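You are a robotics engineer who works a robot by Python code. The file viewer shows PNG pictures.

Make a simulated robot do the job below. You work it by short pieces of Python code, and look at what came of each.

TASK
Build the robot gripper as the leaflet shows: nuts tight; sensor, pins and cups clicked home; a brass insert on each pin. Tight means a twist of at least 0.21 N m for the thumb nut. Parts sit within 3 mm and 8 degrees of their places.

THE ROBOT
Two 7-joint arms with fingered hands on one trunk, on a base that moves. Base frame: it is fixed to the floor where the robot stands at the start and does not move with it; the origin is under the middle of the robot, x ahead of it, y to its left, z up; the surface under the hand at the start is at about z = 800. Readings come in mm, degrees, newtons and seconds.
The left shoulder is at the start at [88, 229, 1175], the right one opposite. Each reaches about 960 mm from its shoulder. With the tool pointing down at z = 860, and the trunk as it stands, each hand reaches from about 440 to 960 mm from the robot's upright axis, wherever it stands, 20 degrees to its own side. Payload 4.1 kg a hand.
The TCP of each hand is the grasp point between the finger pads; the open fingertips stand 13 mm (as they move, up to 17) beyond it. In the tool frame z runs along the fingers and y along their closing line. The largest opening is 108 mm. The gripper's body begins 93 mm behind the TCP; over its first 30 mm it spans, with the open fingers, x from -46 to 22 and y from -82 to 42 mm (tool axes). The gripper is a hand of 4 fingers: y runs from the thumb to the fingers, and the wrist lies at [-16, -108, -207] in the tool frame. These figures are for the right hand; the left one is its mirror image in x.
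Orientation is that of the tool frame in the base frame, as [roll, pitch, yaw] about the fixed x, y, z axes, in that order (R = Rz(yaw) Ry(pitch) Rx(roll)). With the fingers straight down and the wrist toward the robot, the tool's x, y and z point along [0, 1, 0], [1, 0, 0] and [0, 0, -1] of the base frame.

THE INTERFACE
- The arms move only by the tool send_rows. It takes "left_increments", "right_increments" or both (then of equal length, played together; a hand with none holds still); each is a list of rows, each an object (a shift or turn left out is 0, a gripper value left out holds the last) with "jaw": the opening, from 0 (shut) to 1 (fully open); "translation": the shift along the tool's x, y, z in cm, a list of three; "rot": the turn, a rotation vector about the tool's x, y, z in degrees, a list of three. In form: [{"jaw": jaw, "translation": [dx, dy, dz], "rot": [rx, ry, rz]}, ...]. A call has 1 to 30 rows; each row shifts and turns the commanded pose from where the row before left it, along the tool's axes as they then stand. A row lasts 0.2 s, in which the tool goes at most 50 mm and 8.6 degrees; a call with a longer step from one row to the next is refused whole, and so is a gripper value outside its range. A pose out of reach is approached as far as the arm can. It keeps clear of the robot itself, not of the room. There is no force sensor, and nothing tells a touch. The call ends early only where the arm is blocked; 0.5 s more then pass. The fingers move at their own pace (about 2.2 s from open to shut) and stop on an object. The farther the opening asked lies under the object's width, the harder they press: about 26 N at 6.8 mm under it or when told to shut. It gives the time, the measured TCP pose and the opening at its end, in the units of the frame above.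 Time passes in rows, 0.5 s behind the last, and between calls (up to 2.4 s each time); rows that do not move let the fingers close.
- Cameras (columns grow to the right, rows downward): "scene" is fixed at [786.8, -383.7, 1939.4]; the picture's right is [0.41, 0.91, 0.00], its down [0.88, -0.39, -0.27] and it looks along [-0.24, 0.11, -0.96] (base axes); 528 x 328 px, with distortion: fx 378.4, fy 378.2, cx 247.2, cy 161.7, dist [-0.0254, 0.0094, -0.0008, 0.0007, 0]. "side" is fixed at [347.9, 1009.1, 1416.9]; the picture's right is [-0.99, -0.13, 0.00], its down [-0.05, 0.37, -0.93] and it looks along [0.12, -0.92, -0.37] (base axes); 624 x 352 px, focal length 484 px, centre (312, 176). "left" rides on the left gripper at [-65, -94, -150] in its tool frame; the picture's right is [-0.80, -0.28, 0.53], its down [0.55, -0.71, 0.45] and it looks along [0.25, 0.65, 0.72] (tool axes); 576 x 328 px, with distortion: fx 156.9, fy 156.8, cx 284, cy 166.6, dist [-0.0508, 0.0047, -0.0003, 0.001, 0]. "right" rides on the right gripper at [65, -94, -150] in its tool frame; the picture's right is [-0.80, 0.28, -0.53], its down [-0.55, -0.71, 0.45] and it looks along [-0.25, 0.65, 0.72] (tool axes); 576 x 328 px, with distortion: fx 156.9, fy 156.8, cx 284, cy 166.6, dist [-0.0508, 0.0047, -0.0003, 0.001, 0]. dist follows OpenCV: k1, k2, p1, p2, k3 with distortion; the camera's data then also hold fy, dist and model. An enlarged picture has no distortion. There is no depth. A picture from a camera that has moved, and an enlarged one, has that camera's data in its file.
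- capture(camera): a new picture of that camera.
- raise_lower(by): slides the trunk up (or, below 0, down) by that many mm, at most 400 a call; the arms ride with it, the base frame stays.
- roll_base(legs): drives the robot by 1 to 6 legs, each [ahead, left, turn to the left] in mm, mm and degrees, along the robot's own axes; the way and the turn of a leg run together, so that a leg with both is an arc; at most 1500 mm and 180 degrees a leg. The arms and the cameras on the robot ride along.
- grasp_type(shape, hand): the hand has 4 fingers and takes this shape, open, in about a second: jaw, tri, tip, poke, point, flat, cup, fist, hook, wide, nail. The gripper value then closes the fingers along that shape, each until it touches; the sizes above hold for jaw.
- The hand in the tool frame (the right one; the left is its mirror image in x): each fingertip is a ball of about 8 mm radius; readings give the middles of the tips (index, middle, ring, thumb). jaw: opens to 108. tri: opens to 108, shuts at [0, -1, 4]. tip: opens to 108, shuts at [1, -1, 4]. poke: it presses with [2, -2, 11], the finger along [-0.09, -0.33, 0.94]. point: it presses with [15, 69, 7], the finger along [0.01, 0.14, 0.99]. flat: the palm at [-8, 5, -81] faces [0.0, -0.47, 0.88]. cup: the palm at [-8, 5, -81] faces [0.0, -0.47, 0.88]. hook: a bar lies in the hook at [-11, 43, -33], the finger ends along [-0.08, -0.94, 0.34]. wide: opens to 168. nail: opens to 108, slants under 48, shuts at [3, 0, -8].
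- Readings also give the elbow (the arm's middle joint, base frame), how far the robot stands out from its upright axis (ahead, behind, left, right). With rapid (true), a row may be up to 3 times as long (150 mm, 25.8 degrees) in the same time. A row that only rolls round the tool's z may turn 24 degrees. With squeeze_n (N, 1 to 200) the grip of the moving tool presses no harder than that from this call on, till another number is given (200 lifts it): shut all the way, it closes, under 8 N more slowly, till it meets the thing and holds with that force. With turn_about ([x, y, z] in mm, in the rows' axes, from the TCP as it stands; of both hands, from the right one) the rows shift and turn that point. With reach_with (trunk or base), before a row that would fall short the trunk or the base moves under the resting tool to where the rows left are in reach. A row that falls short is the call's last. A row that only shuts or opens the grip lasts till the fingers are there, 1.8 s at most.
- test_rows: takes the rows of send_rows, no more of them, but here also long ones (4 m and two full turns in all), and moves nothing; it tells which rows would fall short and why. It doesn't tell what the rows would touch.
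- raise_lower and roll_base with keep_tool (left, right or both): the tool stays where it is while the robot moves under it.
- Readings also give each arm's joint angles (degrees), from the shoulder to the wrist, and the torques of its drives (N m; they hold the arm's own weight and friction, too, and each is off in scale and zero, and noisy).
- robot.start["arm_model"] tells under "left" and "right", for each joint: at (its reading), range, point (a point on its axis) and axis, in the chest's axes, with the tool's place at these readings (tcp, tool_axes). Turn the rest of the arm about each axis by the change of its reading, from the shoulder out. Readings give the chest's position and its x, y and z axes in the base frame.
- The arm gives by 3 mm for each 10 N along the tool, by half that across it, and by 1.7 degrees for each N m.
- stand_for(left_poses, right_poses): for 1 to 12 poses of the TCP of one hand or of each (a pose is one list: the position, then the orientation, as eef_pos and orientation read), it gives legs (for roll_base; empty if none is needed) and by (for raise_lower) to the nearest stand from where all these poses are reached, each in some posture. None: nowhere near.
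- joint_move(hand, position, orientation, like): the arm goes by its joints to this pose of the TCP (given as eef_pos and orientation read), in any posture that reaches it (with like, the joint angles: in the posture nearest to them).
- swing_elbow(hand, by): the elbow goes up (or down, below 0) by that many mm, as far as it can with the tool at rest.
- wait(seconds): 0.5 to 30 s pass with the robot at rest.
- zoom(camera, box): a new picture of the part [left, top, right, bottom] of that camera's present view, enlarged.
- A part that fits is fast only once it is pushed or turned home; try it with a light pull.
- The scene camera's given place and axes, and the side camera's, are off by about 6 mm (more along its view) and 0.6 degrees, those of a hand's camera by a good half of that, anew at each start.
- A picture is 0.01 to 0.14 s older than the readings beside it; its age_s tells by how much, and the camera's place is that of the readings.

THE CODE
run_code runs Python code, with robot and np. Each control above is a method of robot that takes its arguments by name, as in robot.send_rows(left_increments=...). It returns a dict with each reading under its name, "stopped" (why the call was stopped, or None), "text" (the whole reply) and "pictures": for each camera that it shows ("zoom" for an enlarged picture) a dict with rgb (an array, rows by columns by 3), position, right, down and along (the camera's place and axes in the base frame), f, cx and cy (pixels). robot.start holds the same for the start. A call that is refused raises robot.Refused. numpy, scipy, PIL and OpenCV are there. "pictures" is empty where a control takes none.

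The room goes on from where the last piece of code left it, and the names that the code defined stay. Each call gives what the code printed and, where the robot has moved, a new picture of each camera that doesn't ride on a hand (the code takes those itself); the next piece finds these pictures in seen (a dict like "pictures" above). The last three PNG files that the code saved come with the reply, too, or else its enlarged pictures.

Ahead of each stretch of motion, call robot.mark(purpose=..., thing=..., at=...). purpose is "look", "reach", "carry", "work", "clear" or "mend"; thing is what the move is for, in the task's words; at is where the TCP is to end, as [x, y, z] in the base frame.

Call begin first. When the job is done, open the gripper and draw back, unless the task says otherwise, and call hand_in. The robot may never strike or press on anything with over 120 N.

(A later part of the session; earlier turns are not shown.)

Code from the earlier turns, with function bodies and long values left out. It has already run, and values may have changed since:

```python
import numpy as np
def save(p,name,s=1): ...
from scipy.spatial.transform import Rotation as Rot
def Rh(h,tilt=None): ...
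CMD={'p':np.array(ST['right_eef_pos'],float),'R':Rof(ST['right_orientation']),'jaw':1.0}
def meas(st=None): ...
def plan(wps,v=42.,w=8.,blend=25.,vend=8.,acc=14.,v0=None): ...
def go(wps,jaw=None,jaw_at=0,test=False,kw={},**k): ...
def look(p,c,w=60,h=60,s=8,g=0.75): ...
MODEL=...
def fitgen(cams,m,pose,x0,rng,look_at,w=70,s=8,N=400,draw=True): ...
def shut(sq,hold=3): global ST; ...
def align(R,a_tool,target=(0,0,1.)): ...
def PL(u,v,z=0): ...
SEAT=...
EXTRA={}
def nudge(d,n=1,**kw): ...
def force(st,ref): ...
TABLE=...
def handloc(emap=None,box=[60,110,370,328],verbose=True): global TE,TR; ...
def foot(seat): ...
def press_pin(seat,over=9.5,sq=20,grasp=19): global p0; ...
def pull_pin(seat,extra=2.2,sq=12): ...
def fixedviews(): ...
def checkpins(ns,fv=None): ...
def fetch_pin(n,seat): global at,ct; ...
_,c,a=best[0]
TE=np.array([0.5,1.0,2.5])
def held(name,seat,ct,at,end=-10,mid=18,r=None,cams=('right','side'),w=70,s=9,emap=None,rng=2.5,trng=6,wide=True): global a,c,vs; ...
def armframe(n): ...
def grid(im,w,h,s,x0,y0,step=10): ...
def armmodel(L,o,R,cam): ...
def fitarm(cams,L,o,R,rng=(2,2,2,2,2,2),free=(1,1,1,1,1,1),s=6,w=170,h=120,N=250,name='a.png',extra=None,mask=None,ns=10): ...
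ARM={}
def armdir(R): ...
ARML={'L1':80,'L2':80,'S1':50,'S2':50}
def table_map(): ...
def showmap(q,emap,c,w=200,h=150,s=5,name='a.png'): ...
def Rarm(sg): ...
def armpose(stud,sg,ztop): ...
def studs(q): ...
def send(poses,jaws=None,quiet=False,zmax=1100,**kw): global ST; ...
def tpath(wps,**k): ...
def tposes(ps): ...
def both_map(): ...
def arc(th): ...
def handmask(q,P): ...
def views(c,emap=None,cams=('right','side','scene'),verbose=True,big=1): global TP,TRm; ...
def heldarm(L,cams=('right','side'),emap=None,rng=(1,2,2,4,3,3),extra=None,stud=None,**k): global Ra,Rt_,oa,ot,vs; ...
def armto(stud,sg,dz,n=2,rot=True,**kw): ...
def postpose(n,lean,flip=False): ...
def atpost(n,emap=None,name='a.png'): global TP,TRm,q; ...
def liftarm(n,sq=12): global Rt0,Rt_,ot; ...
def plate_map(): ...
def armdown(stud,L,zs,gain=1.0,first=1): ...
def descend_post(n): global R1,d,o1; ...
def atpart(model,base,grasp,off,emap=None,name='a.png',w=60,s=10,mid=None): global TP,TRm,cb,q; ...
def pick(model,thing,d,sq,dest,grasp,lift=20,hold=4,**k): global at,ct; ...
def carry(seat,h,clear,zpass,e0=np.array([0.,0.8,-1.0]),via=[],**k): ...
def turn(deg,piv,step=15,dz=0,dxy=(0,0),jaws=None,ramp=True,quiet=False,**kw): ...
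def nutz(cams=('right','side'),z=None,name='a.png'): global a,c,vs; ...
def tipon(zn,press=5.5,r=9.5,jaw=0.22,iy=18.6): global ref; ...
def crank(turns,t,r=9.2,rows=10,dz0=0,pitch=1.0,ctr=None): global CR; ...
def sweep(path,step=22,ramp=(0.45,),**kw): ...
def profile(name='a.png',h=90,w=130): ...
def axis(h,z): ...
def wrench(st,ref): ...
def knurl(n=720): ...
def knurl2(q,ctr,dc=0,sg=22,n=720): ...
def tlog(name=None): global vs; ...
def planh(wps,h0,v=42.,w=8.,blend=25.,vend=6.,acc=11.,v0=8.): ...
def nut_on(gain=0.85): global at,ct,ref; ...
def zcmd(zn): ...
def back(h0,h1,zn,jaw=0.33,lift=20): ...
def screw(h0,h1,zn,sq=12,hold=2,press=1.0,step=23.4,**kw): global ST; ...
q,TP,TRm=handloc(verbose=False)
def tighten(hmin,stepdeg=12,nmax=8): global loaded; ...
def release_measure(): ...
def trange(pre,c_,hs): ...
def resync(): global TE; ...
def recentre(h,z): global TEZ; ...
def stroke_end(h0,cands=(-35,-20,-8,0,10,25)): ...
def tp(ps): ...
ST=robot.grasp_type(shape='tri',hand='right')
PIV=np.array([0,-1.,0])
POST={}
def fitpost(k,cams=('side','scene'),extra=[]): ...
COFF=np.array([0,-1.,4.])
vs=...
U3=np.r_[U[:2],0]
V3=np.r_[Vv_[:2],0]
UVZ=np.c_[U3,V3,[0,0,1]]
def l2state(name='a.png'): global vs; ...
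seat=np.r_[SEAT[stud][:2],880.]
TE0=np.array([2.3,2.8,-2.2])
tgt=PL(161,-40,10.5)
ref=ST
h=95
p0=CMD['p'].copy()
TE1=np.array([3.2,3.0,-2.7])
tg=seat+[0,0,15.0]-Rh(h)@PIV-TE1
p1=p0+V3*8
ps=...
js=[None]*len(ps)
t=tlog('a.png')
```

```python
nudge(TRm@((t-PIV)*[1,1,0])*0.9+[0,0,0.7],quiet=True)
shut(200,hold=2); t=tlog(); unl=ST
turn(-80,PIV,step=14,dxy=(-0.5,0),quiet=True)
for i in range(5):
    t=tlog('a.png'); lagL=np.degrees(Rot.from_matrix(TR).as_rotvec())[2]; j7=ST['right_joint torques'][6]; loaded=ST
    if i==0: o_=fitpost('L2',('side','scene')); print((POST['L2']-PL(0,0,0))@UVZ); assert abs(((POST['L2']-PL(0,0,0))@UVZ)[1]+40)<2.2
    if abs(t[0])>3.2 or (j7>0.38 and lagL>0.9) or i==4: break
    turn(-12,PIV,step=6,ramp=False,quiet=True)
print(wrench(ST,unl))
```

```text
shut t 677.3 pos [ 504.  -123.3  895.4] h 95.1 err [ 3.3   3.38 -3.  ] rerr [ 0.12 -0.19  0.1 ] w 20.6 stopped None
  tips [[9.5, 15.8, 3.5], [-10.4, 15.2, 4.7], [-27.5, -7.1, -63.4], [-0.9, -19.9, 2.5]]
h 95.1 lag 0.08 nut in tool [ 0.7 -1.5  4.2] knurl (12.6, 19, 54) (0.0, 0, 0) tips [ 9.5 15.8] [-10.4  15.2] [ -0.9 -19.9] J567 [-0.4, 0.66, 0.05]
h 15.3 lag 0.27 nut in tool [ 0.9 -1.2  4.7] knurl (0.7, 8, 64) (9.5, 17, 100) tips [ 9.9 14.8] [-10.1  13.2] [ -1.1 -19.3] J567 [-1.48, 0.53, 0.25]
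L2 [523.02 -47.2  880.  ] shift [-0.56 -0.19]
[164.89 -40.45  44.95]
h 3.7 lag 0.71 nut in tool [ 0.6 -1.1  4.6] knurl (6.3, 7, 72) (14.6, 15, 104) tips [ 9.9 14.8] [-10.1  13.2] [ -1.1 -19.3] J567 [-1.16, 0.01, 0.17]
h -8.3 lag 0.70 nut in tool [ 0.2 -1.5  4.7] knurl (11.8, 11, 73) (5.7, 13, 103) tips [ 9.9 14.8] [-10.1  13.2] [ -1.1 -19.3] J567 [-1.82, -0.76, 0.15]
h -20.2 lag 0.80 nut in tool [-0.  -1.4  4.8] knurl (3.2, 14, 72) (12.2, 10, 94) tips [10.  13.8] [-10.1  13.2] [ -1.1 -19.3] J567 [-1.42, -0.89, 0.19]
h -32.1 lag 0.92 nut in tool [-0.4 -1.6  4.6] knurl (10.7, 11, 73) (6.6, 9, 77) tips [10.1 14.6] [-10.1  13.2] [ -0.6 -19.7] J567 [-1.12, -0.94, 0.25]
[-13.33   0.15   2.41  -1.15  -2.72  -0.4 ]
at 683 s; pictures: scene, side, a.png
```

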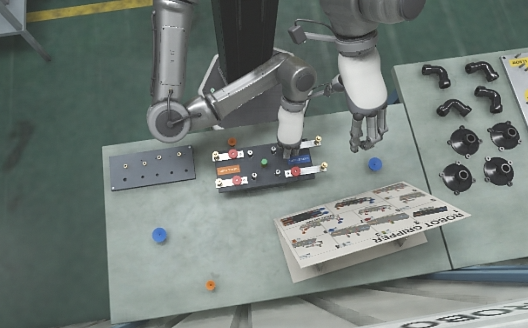

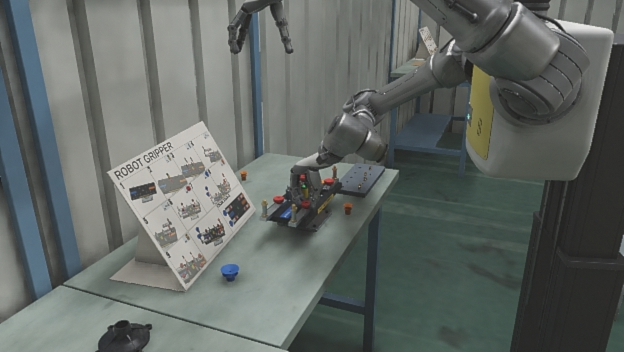

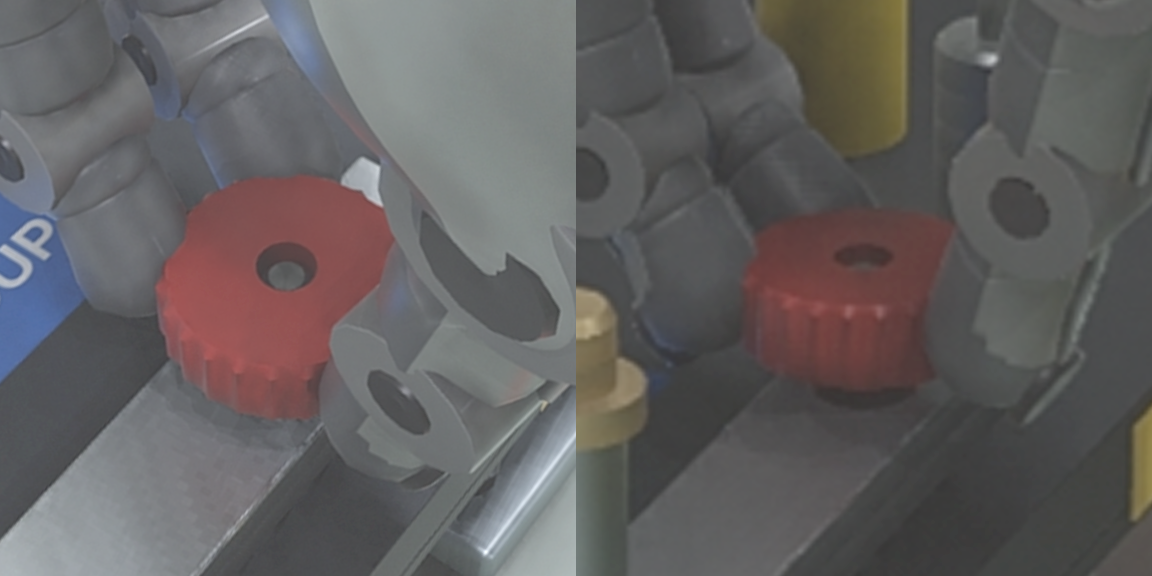

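```python
turn(-14,PIV,step=7,ramp=False,quiet=True); t=tlog('a.png'); loaded=ST; lagL=np.degrees(Rot.from_matrix(TR).as_rotvec())[2]
release_measure()
o_=fitpost('L2',('side','scene')); print((POST['L2']-PL(0,0,0))@UVZ)
```

```text
h -46.5 lag 0.52 nut in tool [-0.8 -0.9  5.8] knurl (2.3, 11, 74) (10.3, 4, 49) tips [11.2 13.4] [-10.7  14.4] [ -0.6 -19.7] J567 [-1.52, -1.05, 0.33]
h -47.0 lag -0.01 nut in tool [-0.2 -1.1  5.5] knurl (2.3, 12, 78) (11.8, 9, 85) tips [ 9.  25.6] [-10.7  25.1] [ -1.9 -25.8] J567 [-1.44, -0.79, 0.0]
wrench [-1.31  1.52  3.64 -0.2   0.11 -0.56] lag change 0.5249667005492459
[17.6, 4.97, 6.52, 4.01, -1.52, -1.05, 0.33] [16.24, 5.22, 5.77, 3.48, -1.44, -0.79, 0.0]
L2 [523.04 -47.2  880.  ] shift [-0.55 -0.19]
[164.9  -40.44  44.95]
at 687 s; pictures: scene, side, a.png, b.png
```

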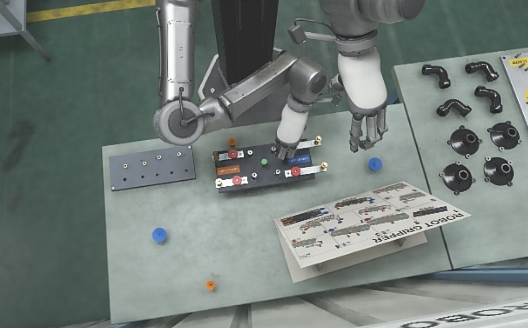

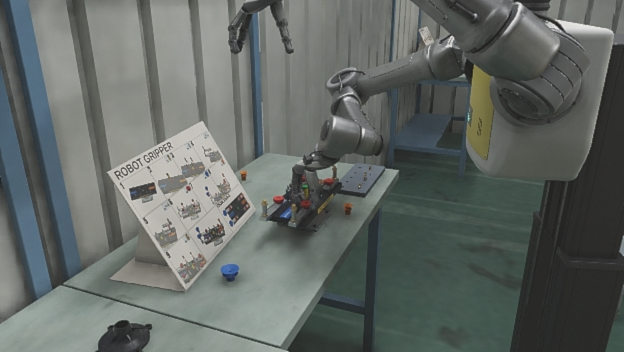

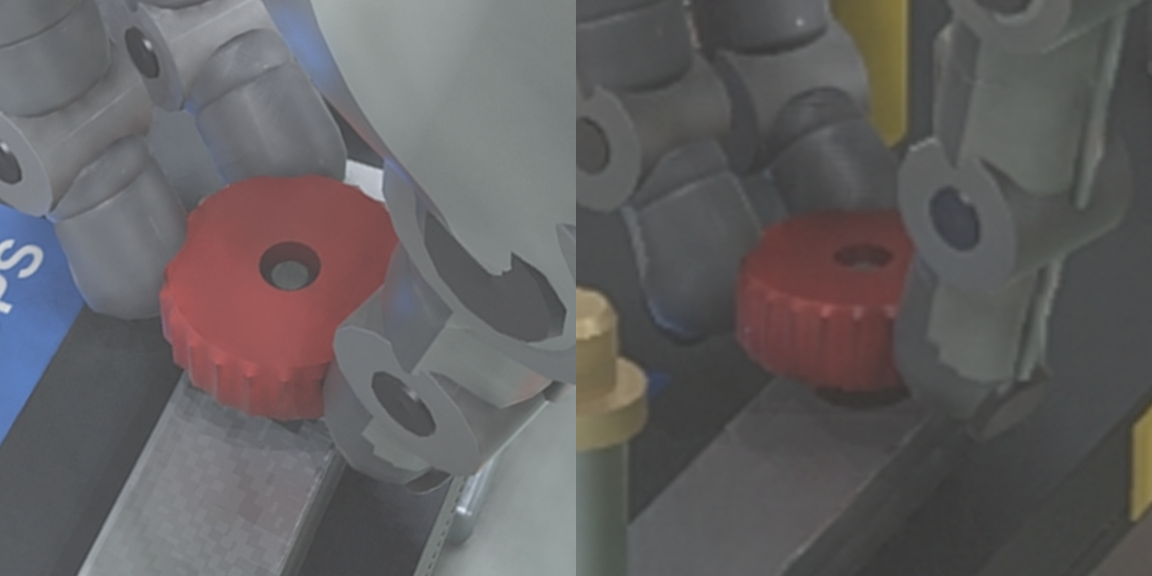

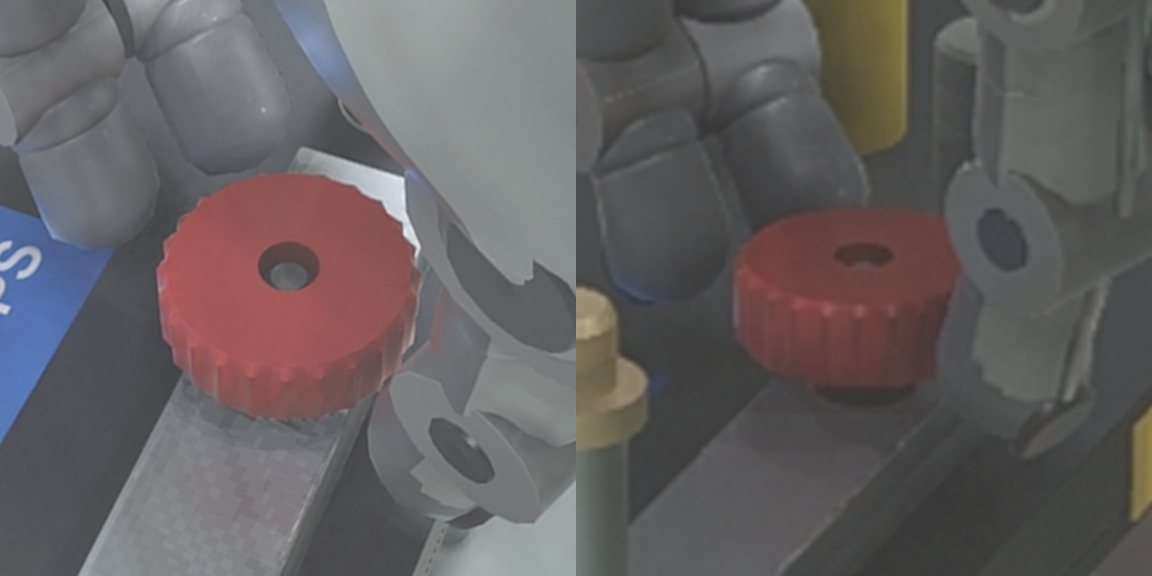

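```python
o,R_=ARM['L2']; dv=POST['L2'][:2]-SEAT['sBN'][:2]; ang=np.arctan2(dv[1],dv[0]); ARM['L2']=(np.r_[POST['L2'][:2]-80*np.r_[np.cos(ang),np.sin(ang)],880.],Rot.from_euler('z',ang).as_matrix())
for k,s_ in (('L1','sBF'),('S1','sOF')):
    dv=POST[k][:2]-SEAT[s_][:2]; ang=np.arctan2(dv[1],dv[0]); ARM[k]=(np.r_[POST[k][:2]-ARML[k]*np.r_[np.cos(ang),np.sin(ang)],880.],Rot.from_euler('z',ang).as_matrix())
b2=np.r_[TABLE['b2r'][0][:2],800.]; GZ=19.0
h=22; p0=CMD['p'].copy(); TE1=np.array([3.,3.,-2.5]); hov=b2+[0,0,GZ+30]-Rh(h)@COFF-TE1
ps=planh([(p0+[2,0,14],-45),(p0+[14,8,56],-22),(np.r_[575,5,950],5),(np.r_[hov[:2],895],h),(hov,h)],-47,v=46,w=8.2,blend=[8,20,50,28],v0=8,acc=11,vend=6)
if tp(ps+[(hov-[0,0,30],Rh(h))]):
    robot.mark(purpose="reach",thing="blue cup",at=[float(v) for v in b2+[0,0,GZ+4]])
    js=[None]*len(ps); js[4]=0.52
    send(ps,js); d=atpart('cupB',b2,GZ,COFF,w=80,s=8); print(ST['right_joint angles'])
```

```text
15 every row is in reach
 t 690.2 pos [646.9 105.8 854.2] h 22.3 err [ 3.86  4.48 -1.3 ] rerr [-0.3  -0.34  0.3 ] w 53.5 stopped None
  loc [-0.98  0.31  0.13  0.1   0.2  -0.03] n 40 / 43 med 0.27
  true [646.59 106.35 854.08] true-cmd [ 3.55  5.03 -1.42] [-0.28 -0.05  0.35]
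  part shift [0.04 0.  ] to go [ -0.51  -2.   -31.08] in tool [-1.51 -1.21 31.09]
[74.6, 20.7, -98.3, 89.8, 32.4, -55.6, 88.4]
at 690 s; pictures: scene, side, a.png
```

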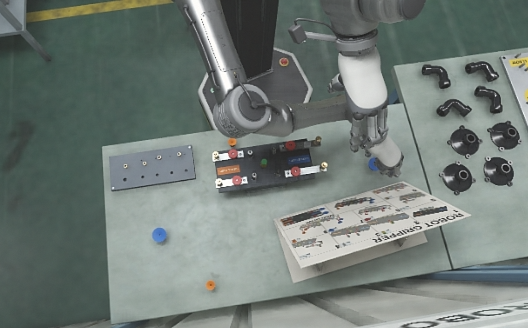

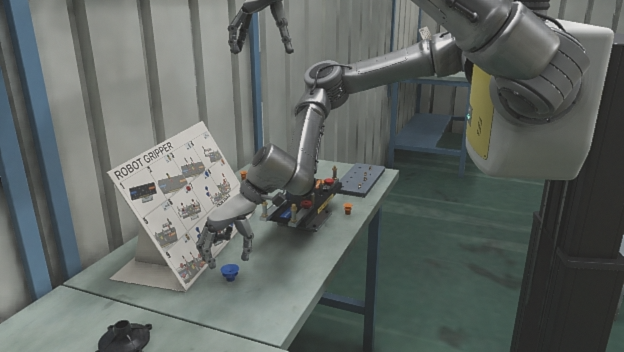

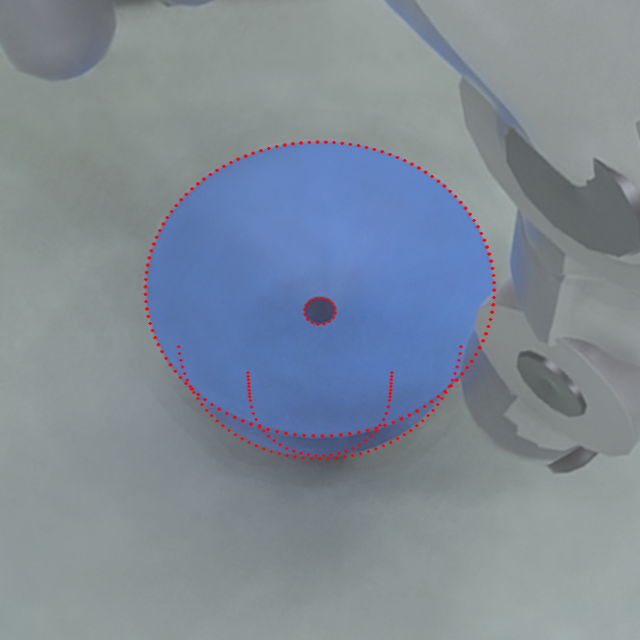

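```python
p0=CMD['p'].copy()
go([(p0+[d[0],d[1],-10],None),(p0+d+[0,0,0.5],None)],v=12,v0=5,acc=5,vend=3,blend=6)
d=atpart('cupB',b2,GZ,COFF,w=80,s=8); print(TE,ST['right_fingertips'])
v_=views(b2+[0,0,20],None,('side',))[0]; save(look(v_,b2+[0,0,20],110,80,8)['rgb'],'b.png')
```

```text
t 691.6 pos [644.6 103.2 823.1] h 22.2 err [ 2.07  3.88 -1.82] rerr [-0.15 -0.17  0.2 ] w 53.5 stopped None
  loc [ 1.35 -0.77  1.01 -0.03  0.06 -0.04] n 33 / 42 med 0.59
  true [645.14 103.05 823.03] true-cmd [ 2.62  3.73 -1.89] [-0.16 -0.21  0.2 ]
  part shift [ 0.11 -0.05] to go [ 0.99  1.24 -0.03] in tool [0.78 1.39 0.03]
[ 2.62  3.73 -1.89] [[8.8, 35.5, 3.6], [-9.4, 35.7, 4.5], [-26.7, -8.6, -60.1], [-3.3, -35.6, 3.1]]
at 692 s; pictures: scene, side, a.png, b.png
```

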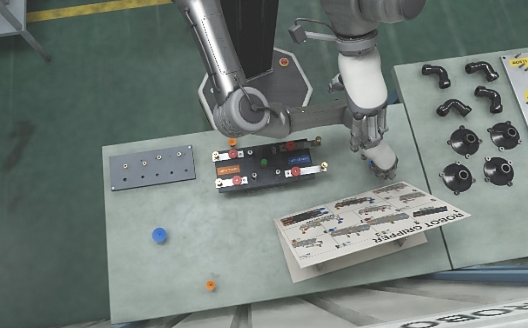

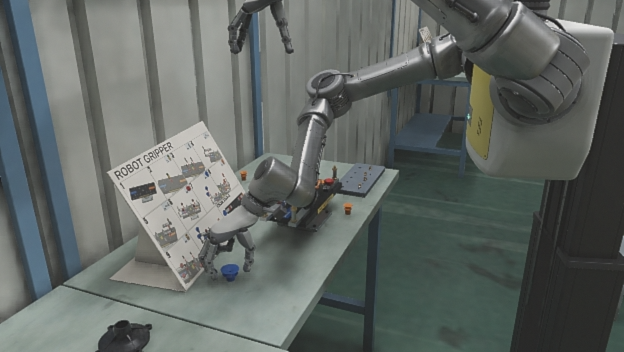

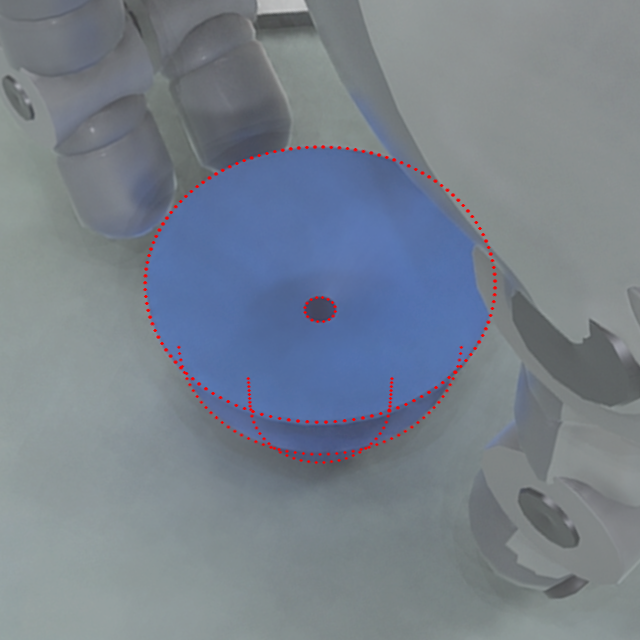

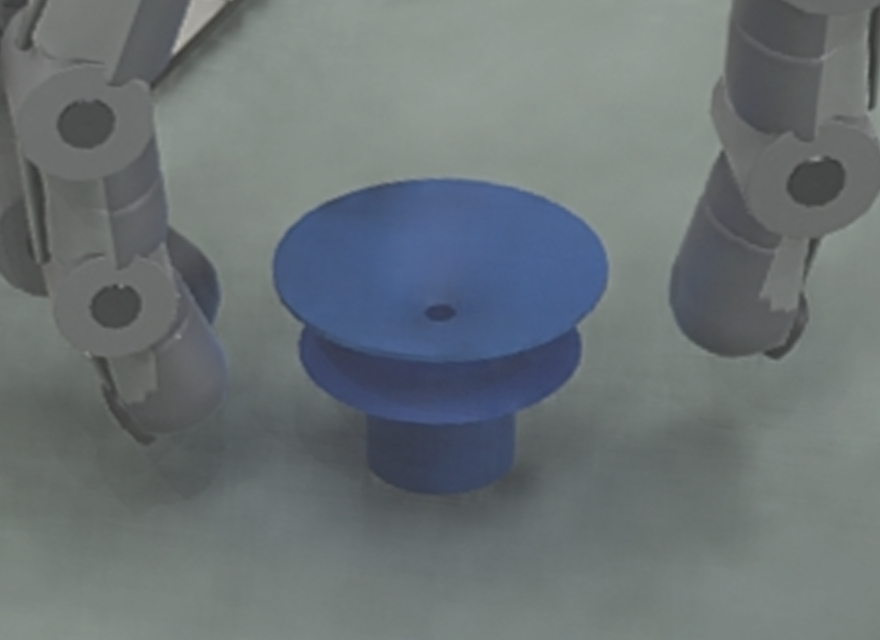

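```python
TABLE.pop('b2r')
pick('cupB','blue cup',d*0,14,POST['L1']+[0,0,23],GZ,lift=22,hold=3,cams=('right','side'),w=80,s=8)
```

```text
shut t 693.9 pos [644.6 103.4 823.2] h 22.2 err [ 2.07  4.08 -1.72] rerr [-0.15 -0.17  0.2 ] w 30.3 stopped None
  tips [[8.7, 22.1, 4.2], [-11.1, 21.6, 4.1], [-26.9, -5.7, -70.4], [-1.6, -24.8, 3.2]]
 t 695.2 pos [644.5 103.  844.3] h 22.2 err [ 1.97  3.68 -2.62] rerr [-0.15 -0.17  0.2 ] w 30.3 stopped None
[[8.7, 22.1, 4.2], [-11.1, 21.6, 4.1], [-27.1, -5.0, -71.0], [-1.6, -24.8, 3.2]]
numpy/_core/fromnumeric.py:3860: RuntimeWarning: Mean of empty slice.
  return _methods._mean(a, axis=axis, dtype=dtype,
numpy/_core/_methods.py:144: RuntimeWarning: invalid value encountered in scalar divide
  ret = ret.dtype.type(ret / rcount)
  loc [0. 0. 0. 0. 0. 0.] n 0 / 0 med nan
  true [645.36 101.9  845.54] true-cmd [ 2.83  2.58 -1.38] [-0.16 -0.29  0.26]
  end off [ -0.91   2.09 -21.09] tilt [-1.39  1.02] in tool [ 3.72 -0.5  22.31] [ 0.02 -0.01 -1.  ] scores [2110, 2095, 2095, 2094, 2093]
at 695 s; pictures: scene, side, a.png
```

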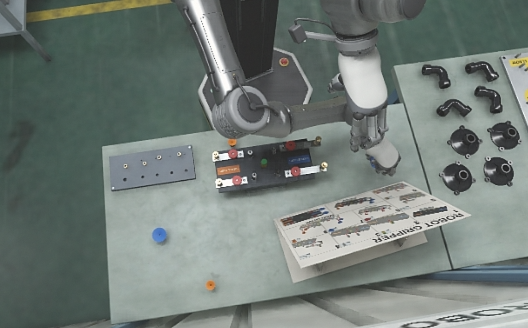

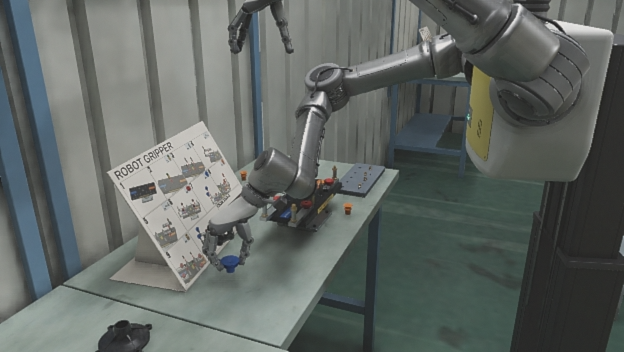

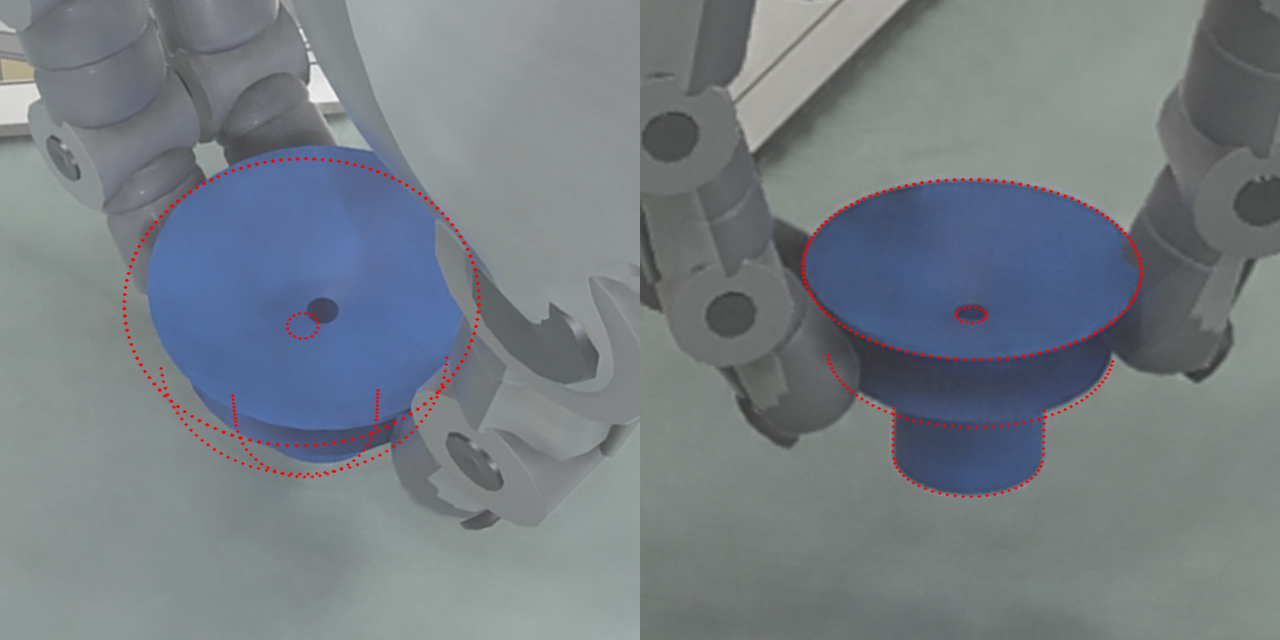

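```python
MODEL['cupBh']=dict(seg=[],circ=[(0.1,9.4,'f'),(16,17.9,'f'),(27.9,21),(27.9,21),(21,1.9),(21,1.9),(21,1.9)])
def inhand(model,ct0,at0,rng=[2,2,2,4,4],mid=18,w=70,s=8,name='a.png',q_=None):
    q_=q_ or vs[0]
    def pose(x):
        a_=at0+np.r_[np.radians(x[3:5]),0]; return TP+TRm@(ct0+x[:3]-(a_-at0)*mid),TRm@(a_/np.linalg.norm(a_))
    x,c_,a_,qs=fitgen([q_],MODEL[model],pose,np.zeros(5),rng,TP+TRm@(ct0+at0*mid),w=w,s=s,N=300)
    save(qs[0]['rgb'],name); print('  in tool',TRm.T@(c_-TP),TRm.T@a_); return TRm.T@(c_-TP),TRm.T@a_
ct,at=inhand('cupBh',np.array([0.8,-0.8,23.]),np.array([0,0,-1.]))
```

```text
in tool [ 0.69  0.18 22.26] [ 0.01 -0.03 -1.  ]
at 695 s; pictures: a.png
```

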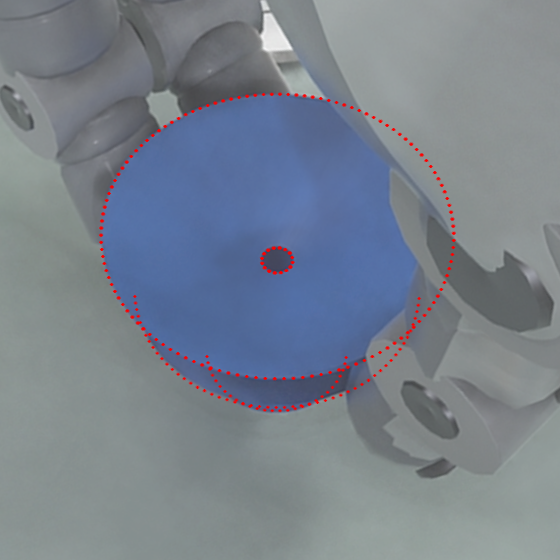

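```python
seat=POST['L1'].copy(); top=seat+[0,0,9]
robot.mark(purpose="carry",thing="blue cup",at=[float(v) for v in seat+[0,0,22]])
R=align(Rh(15),at); hov=top+[0,0,6]-R@ct-np.array([2.8,3.6,-1.8]); p0=CMD['p'].copy()
ps=plan([(np.r_[p0[:2]+[-14,-55],975],R),(np.r_[hov[:2],975],R),(hov,R)],v=42,w=8,v0=9,vend=5,acc=10,blend=[60,16])
send(ps); print(ST['right_fingertips'])
ct,at=held('cupB',top,ct,at,end=0,mid=12,w=76,s=8,wide=False); print(TE)
```

```text
t 697.9 pos [599.9 -68.8 952.2] h 15.3 err [ 1.87  2.97 -1.85] rerr [-0.12 -0.3   0.31] w 29.2 stopped None
[[10.8, 21.7, 4.1], [-8.3, 21.8, 3.1], [-27.1, -5.0, -71.0], [-1.6, -24.8, 3.2]]
  loc [-0.84  1.11  0.34 -0.03 -0.07  0.06] n 371 / 515 med 0.58
  true [600.49 -68.48 952.8 ] true-cmd [ 2.46  3.28 -1.25] [-0.14 -0.29  0.38]
  end off [-0.58 -0.24  6.54] tilt [1.03 0.32] in tool [ 0.9  -0.12 22.27] [ 0.01 -0.   -1.  ] scores [2788]
[ 2.46  3.28 -1.25]
at 698 s; pictures: scene, side, a.png
```

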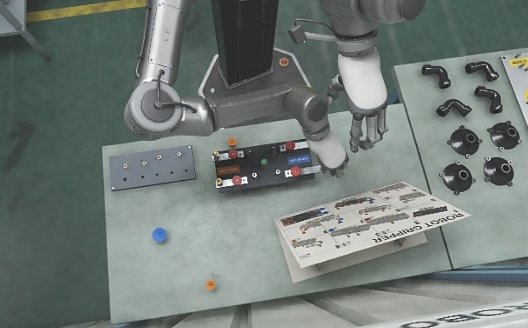

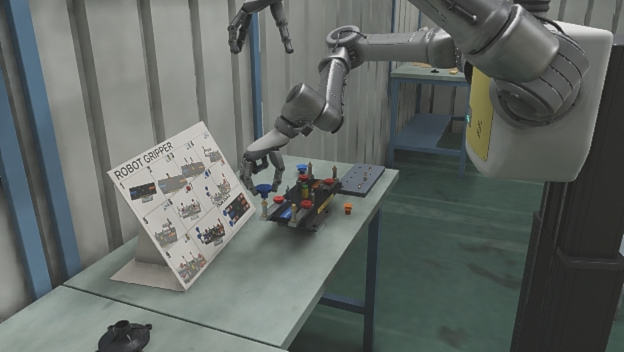

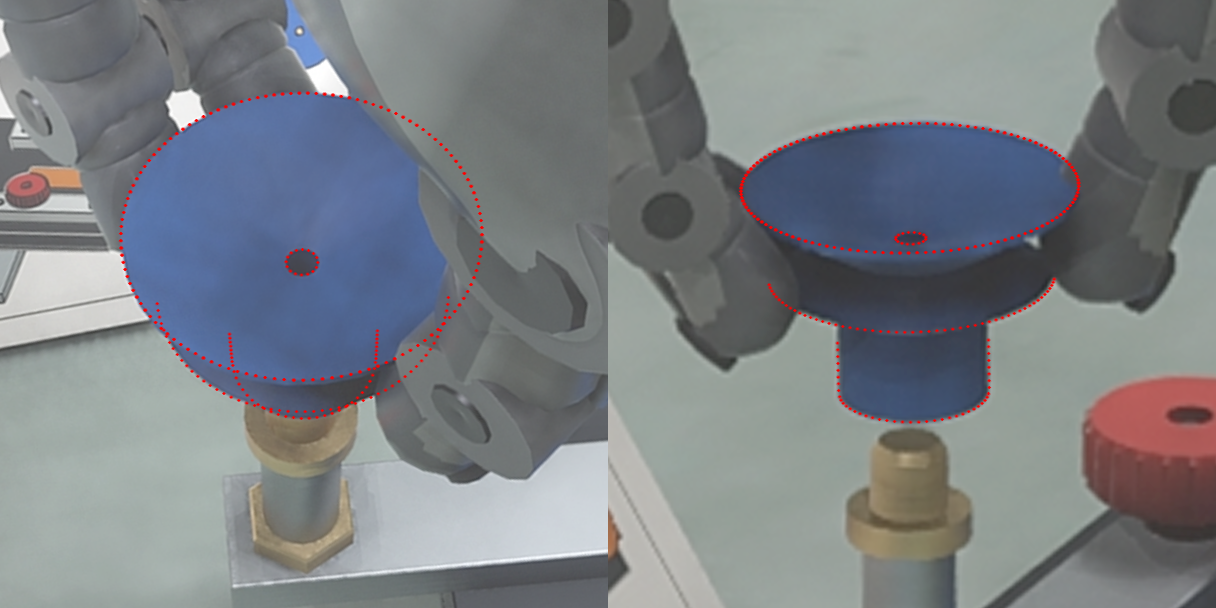

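```python
robot.mark(purpose="work",thing="blue cup",at=[float(v) for v in seat+[0,0,22]])
e=c-top; ref=ST; p0=CMD['p']-np.r_[e[:2]*0.9,0]; g=e[2]
send([(p0-[0,0,z],CMD['R']) for z in (2.5,5,g+1.5,g+4,g+6.5,g+9)],quiet=True)
ct,at=held('cupB',seat,ct,at,end=0,mid=12,w=76,s=8,wide=False); print('  F',force(ST,ref),TE,ST['right_fingertips'])
```

```text
loc [-0.45  0.59  0.17 -0.13 -0.04 -0.07] n 314 / 446 med 0.65
  true [600.45 -68.37 937.44] true-cmd [ 1.89  3.17 -1.06] [-0.12 -0.46  0.31]
  end off [-0.27  0.03  0.37] tilt [ 0.18 -0.17] in tool [ 0.98  0.2  22.08] [ 0.   -0.02 -1.  ] scores [2758]
  F [-0.48  2.63 -3.27] [ 1.89  3.17 -1.06] [[10.8, 21.7, 4.1], [-8.3, 21.8, 3.1], [-27.1, -5.0, -71.0], [-1.6, -24.8, 3.2]]
at 700 s; pictures: scene, side, a.png
```

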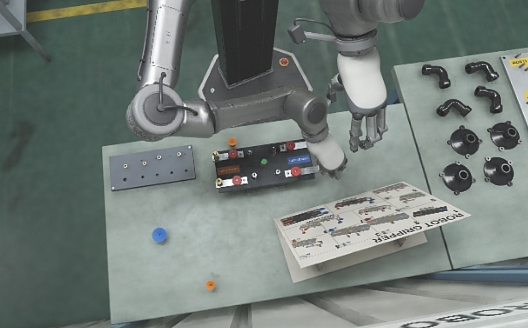

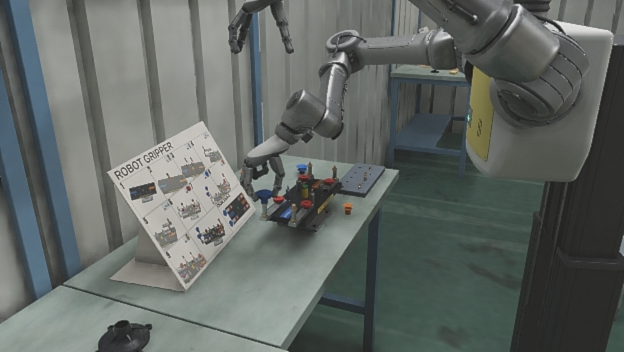

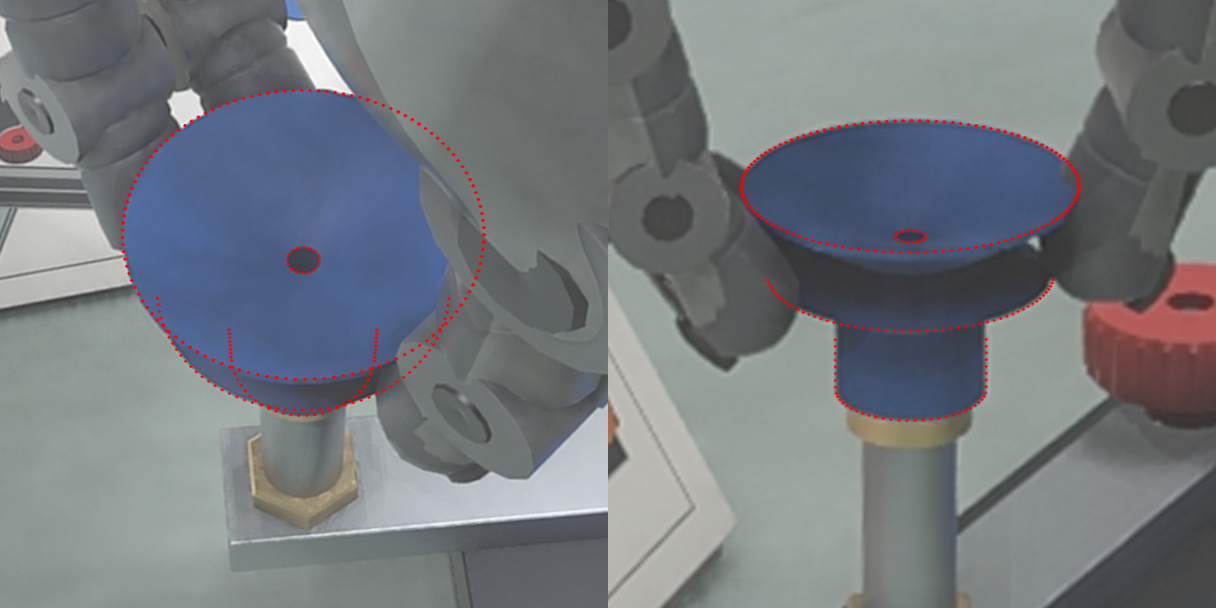

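```python
pS=CMD['p'].copy()
send([(pS-[0,0,z],CMD['R']) for z in (2,4,6,7)],quiet=True)
ct,at=held('cupB',seat,ct,at,end=0,mid=12,w=76,s=8,wide=False); print('  F',force(ST,ref),TE,ST['right_fingertips'])
```

```text
loc [-1.01  0.01 -0.58 -0.09  0.01  0.04] n 302 / 450 med 0.65
  true [599.76 -69.13 929.49] true-cmd [ 1.21  2.41 -2.01] [-0.09 -0.21  0.35]
  end off [-0.05  0.07  0.06] tilt [ 0.02 -0.26] in tool [ 1.54  1.18 14.41] [ 0.   -0.02 -1.  ] scores [2769]
  F [0.6  2.58 0.32] [ 1.21  2.41 -2.01] [[9.3, 20.4, 3.9], [-10.4, 16.4, 3.2], [-27.1, -5.0, -71.0], [-0.7, -20.7, 1.3]]
at 701 s; pictures: scene, side, a.png
```

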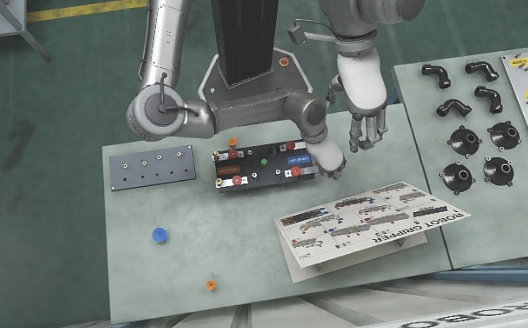

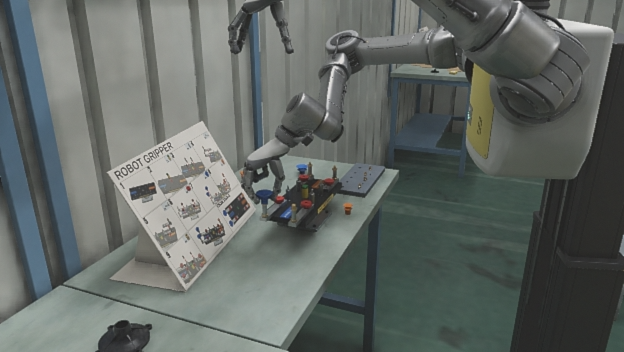

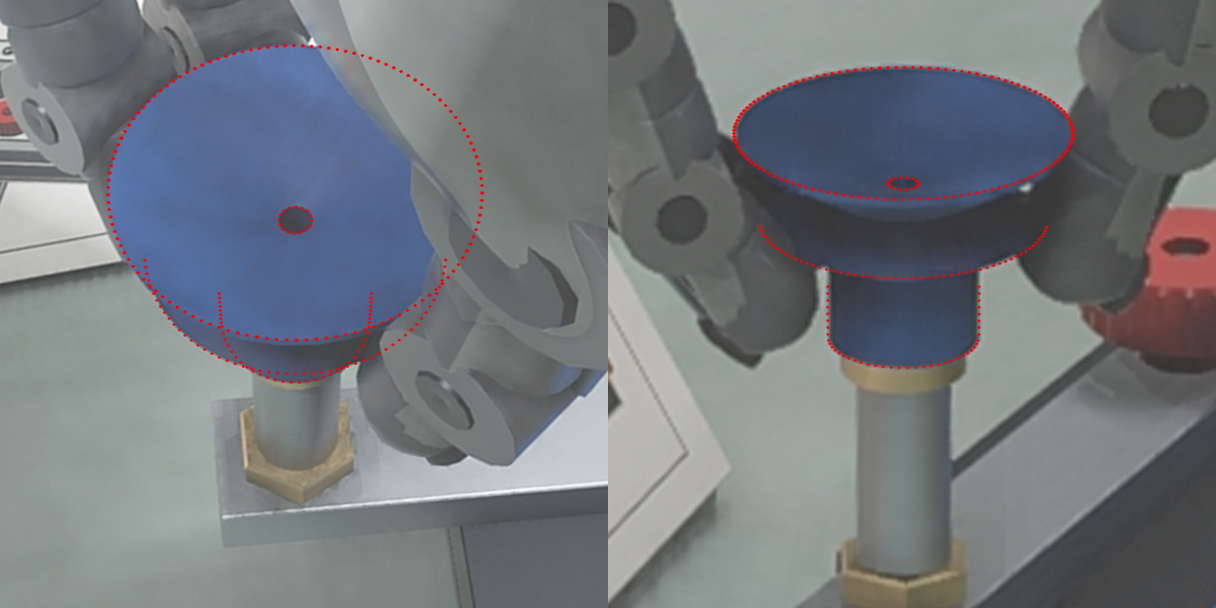

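```python
ref2=ST; p0=CMD['p'].copy()
send([(p0+[0,0,z],CMD['R']) for z in (1.2,2.4,3.2)],quiet=True)
ct,at=held('cupB',seat,ct,at,end=0,mid=12,w=76,s=8,wide=False); print('  F',force(ST,ref),force(ST,ref2),TE,ST['right_fingertips'])
```

```text
loc [-1.67  0.11 -0.46 -0.07  0.01  0.03] n 316 / 457 med 0.68
  true [599.62 -69.01 929.76] true-cmd [ 1.07  2.54 -4.94] [-0.15 -0.05  0.36]
  end off [-0.08  0.12  0.1 ] tilt [ 0.  -0.3] in tool [ 1.44  1.32 14.64] [ 0.   -0.03 -1.  ] scores [2689]
  F [0.26 1.14 5.08] [-0.33 -1.44  4.76] [ 1.07  2.54 -4.94] [[9.3, 19.0, 3.5], [-10.0, 14.7, 2.4], [-27.1, -5.0, -71.0], [-1.0, -21.4, 3.0]]
at 702 s; pictures: scene, side, a.png
```

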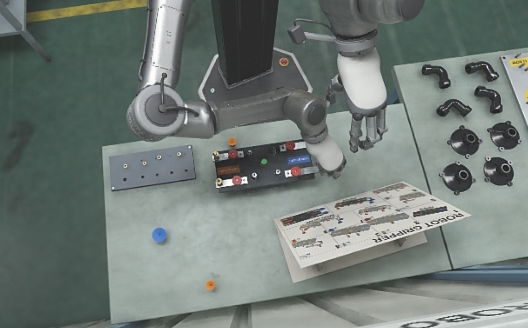

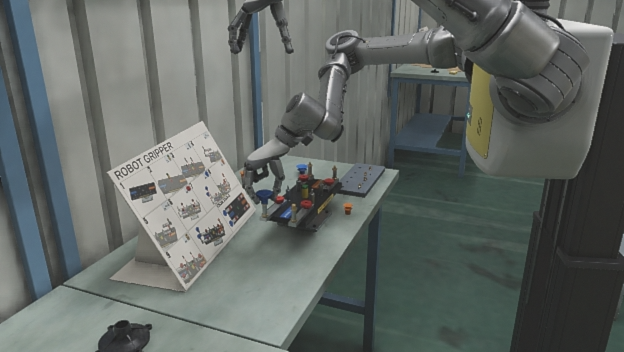

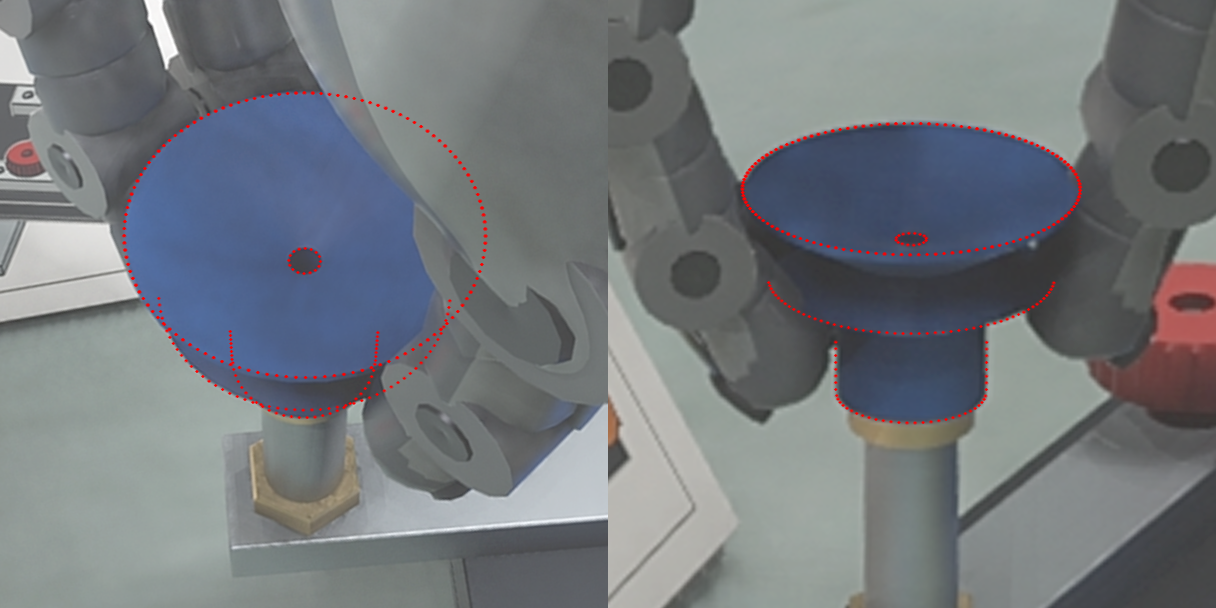

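```python
EXTRA['cBF']=(POST['L1']+[0,0,28],21.)
b1=np.r_[TABLE['b1r'][0][:2],800.]
h=-18; p0=CMD['p'].copy(); R0=CMD['R']; TE1=np.array([3.,3.3,-2.0]); hov=b1+[0,0,GZ+30]-Rh(h)@COFF-TE1
robot.mark(purpose="reach",thing="blue cup",at=[float(v) for v in b1+[0,0,GZ+4]])
ps=[(p0-[0,0,2.5],R0),(p0-[0,0,2.5],R0),(p0-[0,0,1.5],R0)]+planh([(np.r_[p0[:2],972],15),(np.r_[595,-400,962],-8),(np.r_[hov[:2],900],h),(hov,h)],15,v=48,w=8.2,blend=[14,70,30],v0=7,acc=11,vend=6)
if tp(ps+[(hov-[0,0,30],Rh(h))]):
    send(ps,[0.52]+[None]*(len(ps)-1)); d=atpart('cupBh',b1,GZ,COFF,w=80,s=8); print(ST['right_joint angles'])
```

```text
21 every row is in reach
 t 706.5 pos [ 578.3 -576.5  853.5] h -17.6 err [ 1.03  4.16 -1.5 ] rerr [ 0.19 -0.06  0.4 ] w 55.9 stopped None
  loc [ 0.46  0.44 -0.44  0.07 -0.02  0.  ] n 47 / 48 med 0.18
  true [ 579.63 -576.81  853.83] true-cmd [ 2.36  3.85 -1.17] [ 0.16 -0.01  0.43]
  part shift [-0.   -0.02] to go [  0.64  -0.58 -30.83] in tool [-0.44  0.8  30.83]
[49.8, 87.9, -95.8, 98.2, 21.1, -25.1, 97.5]
at 707 s; pictures: scene, side, a.png
```

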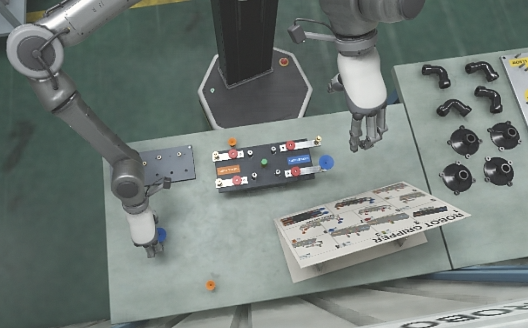

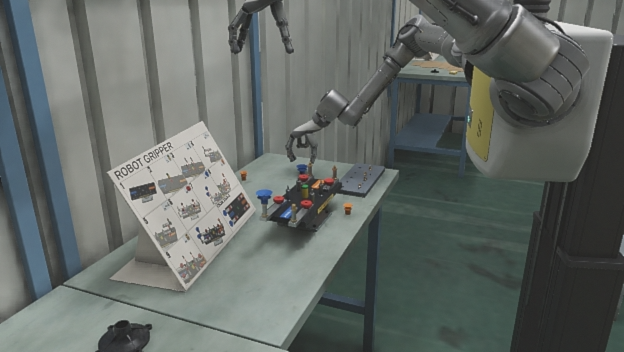

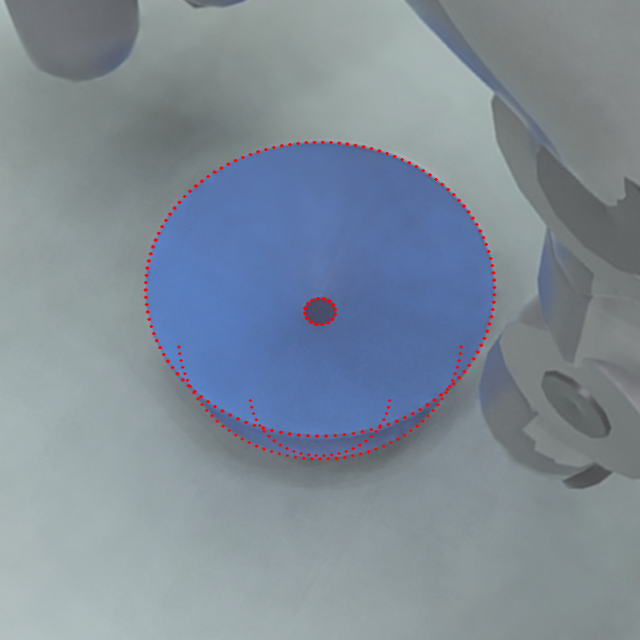

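```python
COFF=np.array([0.3,-0.3,4.]); d=cb+[0,0,GZ+1]-(TP+TRm@COFF)
p0=CMD['p'].copy()
go([(p0+[d[0],d[1],-10],None),(p0+d+[0,0,0.5],None)],v=12,v0=5,acc=5,vend=3,blend=6)
d=atpart('cupBh',b1,GZ+1,COFF,w=80,s=8)
if np.linalg.norm(d)<2.2:
    TABLE.pop('b1r'); ct=TRm.T@(cb-TP); at=TRm.T@np.array([0,0,1.])
    shut(16,3); robot.mark(purpose="carry",thing="blue cup",at=[float(v) for v in POST['L2']+[0,0,23]])
    go([(CMD['p']+[0,0,22],None)],v=10,v0=3,acc=4,vend=8); print(ST['right_fingertips'])
    vs=views(meas()[0],both_map(),('right',)); ct,at=inhand('cupBh',ct,at,name='b.png')
```

```text
t 708.0 pos [ 581.5 -576.2  823.3] h -17.6 err [ 4.35  5.11 -2.37] rerr [ 0.16 -0.16  0.4 ] w 55.9 stopped None
  loc [ 1.13 -0.48 -0.34  0.02 -0.07  0.04] n 32 / 43 med 0.31
  true [ 581.72 -578.17  823.7 ] true-cmd [ 4.57  3.15 -1.97] [0.14 0.02 0.45]
  part shift [ 0.04 -0.03] to go [-2.16  0.7   0.3 ] in tool [ 0.01 -2.27 -0.3 ]
at 708 s; pictures: scene, side, a.png
```

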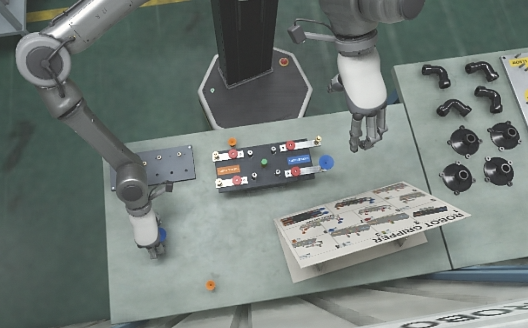

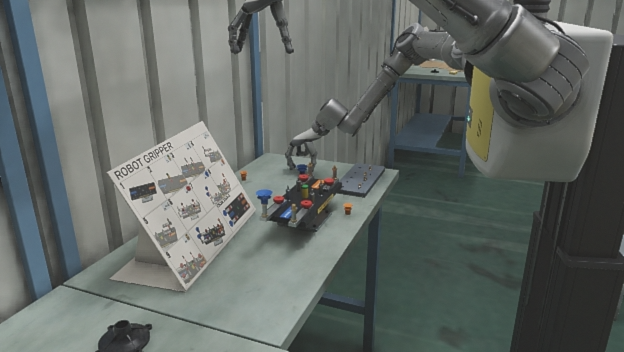

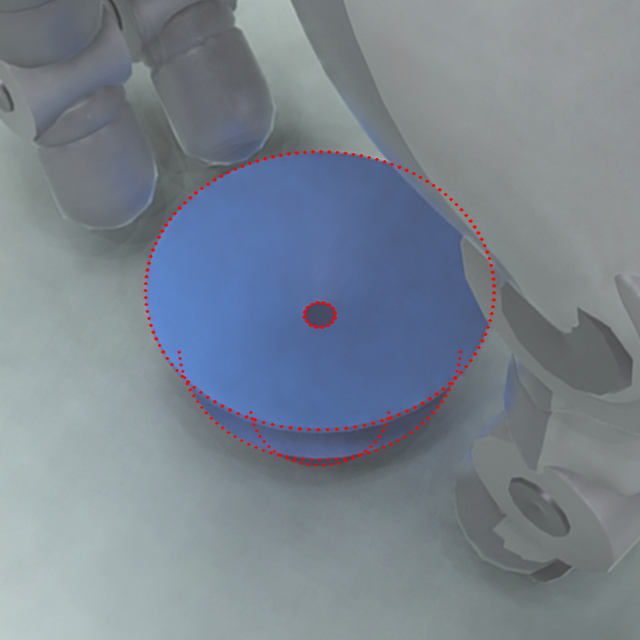

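```python
dd=np.r_[d[:2]*0.85,0]; TABLE.pop('b1r'); ct=TRm.T@(cb-TP-dd); at=TRm.T@np.array([0,0,1.])
nudge(dd,quiet=True)
shut(16,3); robot.mark(purpose="carry",thing="blue cup",at=[float(v) for v in POST['L2']+[0,0,23]])
go([(CMD['p']+[0,0,22],None)],v=10,v0=3,acc=4,vend=8); print(ST['right_fingertips'])
vs=views(meas()[0],both_map(),('right',)); ct,at=inhand('cupBh',ct,at,name='b.png')
```

```text
shut t 710.8 pos [ 580.4 -577.   823.1] h -17.6 err [ 5.09  3.72 -2.57] rerr [ 0.16 -0.16  0.4 ] w 30.3 stopped None
  tips [[8.8, 20.4, 5.0], [-10.4, 20.7, 3.6], [-27.0, -7.3, -66.1], [-1.5, -25.8, 3.1]]
 t 712.1 pos [ 580.5 -577.1  845.6] h -17.6 err [ 5.19  3.62 -2.07] rerr [ 0.19 -0.06  0.4 ] w 30.1 stopped None
[[9.7, 21.0, 4.3], [-9.1, 20.5, 3.3], [-27.0, -4.2, -71.1], [-1.6, -25.3, 3.0]]
  loc [0. 0. 0. 0. 0. 0.] n 0 / 0 med nan
  true [ 581.34 -578.04  845.67] true-cmd [ 6.03  2.68 -2.01] [ 0.22 -0.17  0.43]
  in tool [-1.25 -0.6  24.3 ] [ 0.07 -0.   -1.  ]
at 712 s; pictures: scene, side, b.png
```

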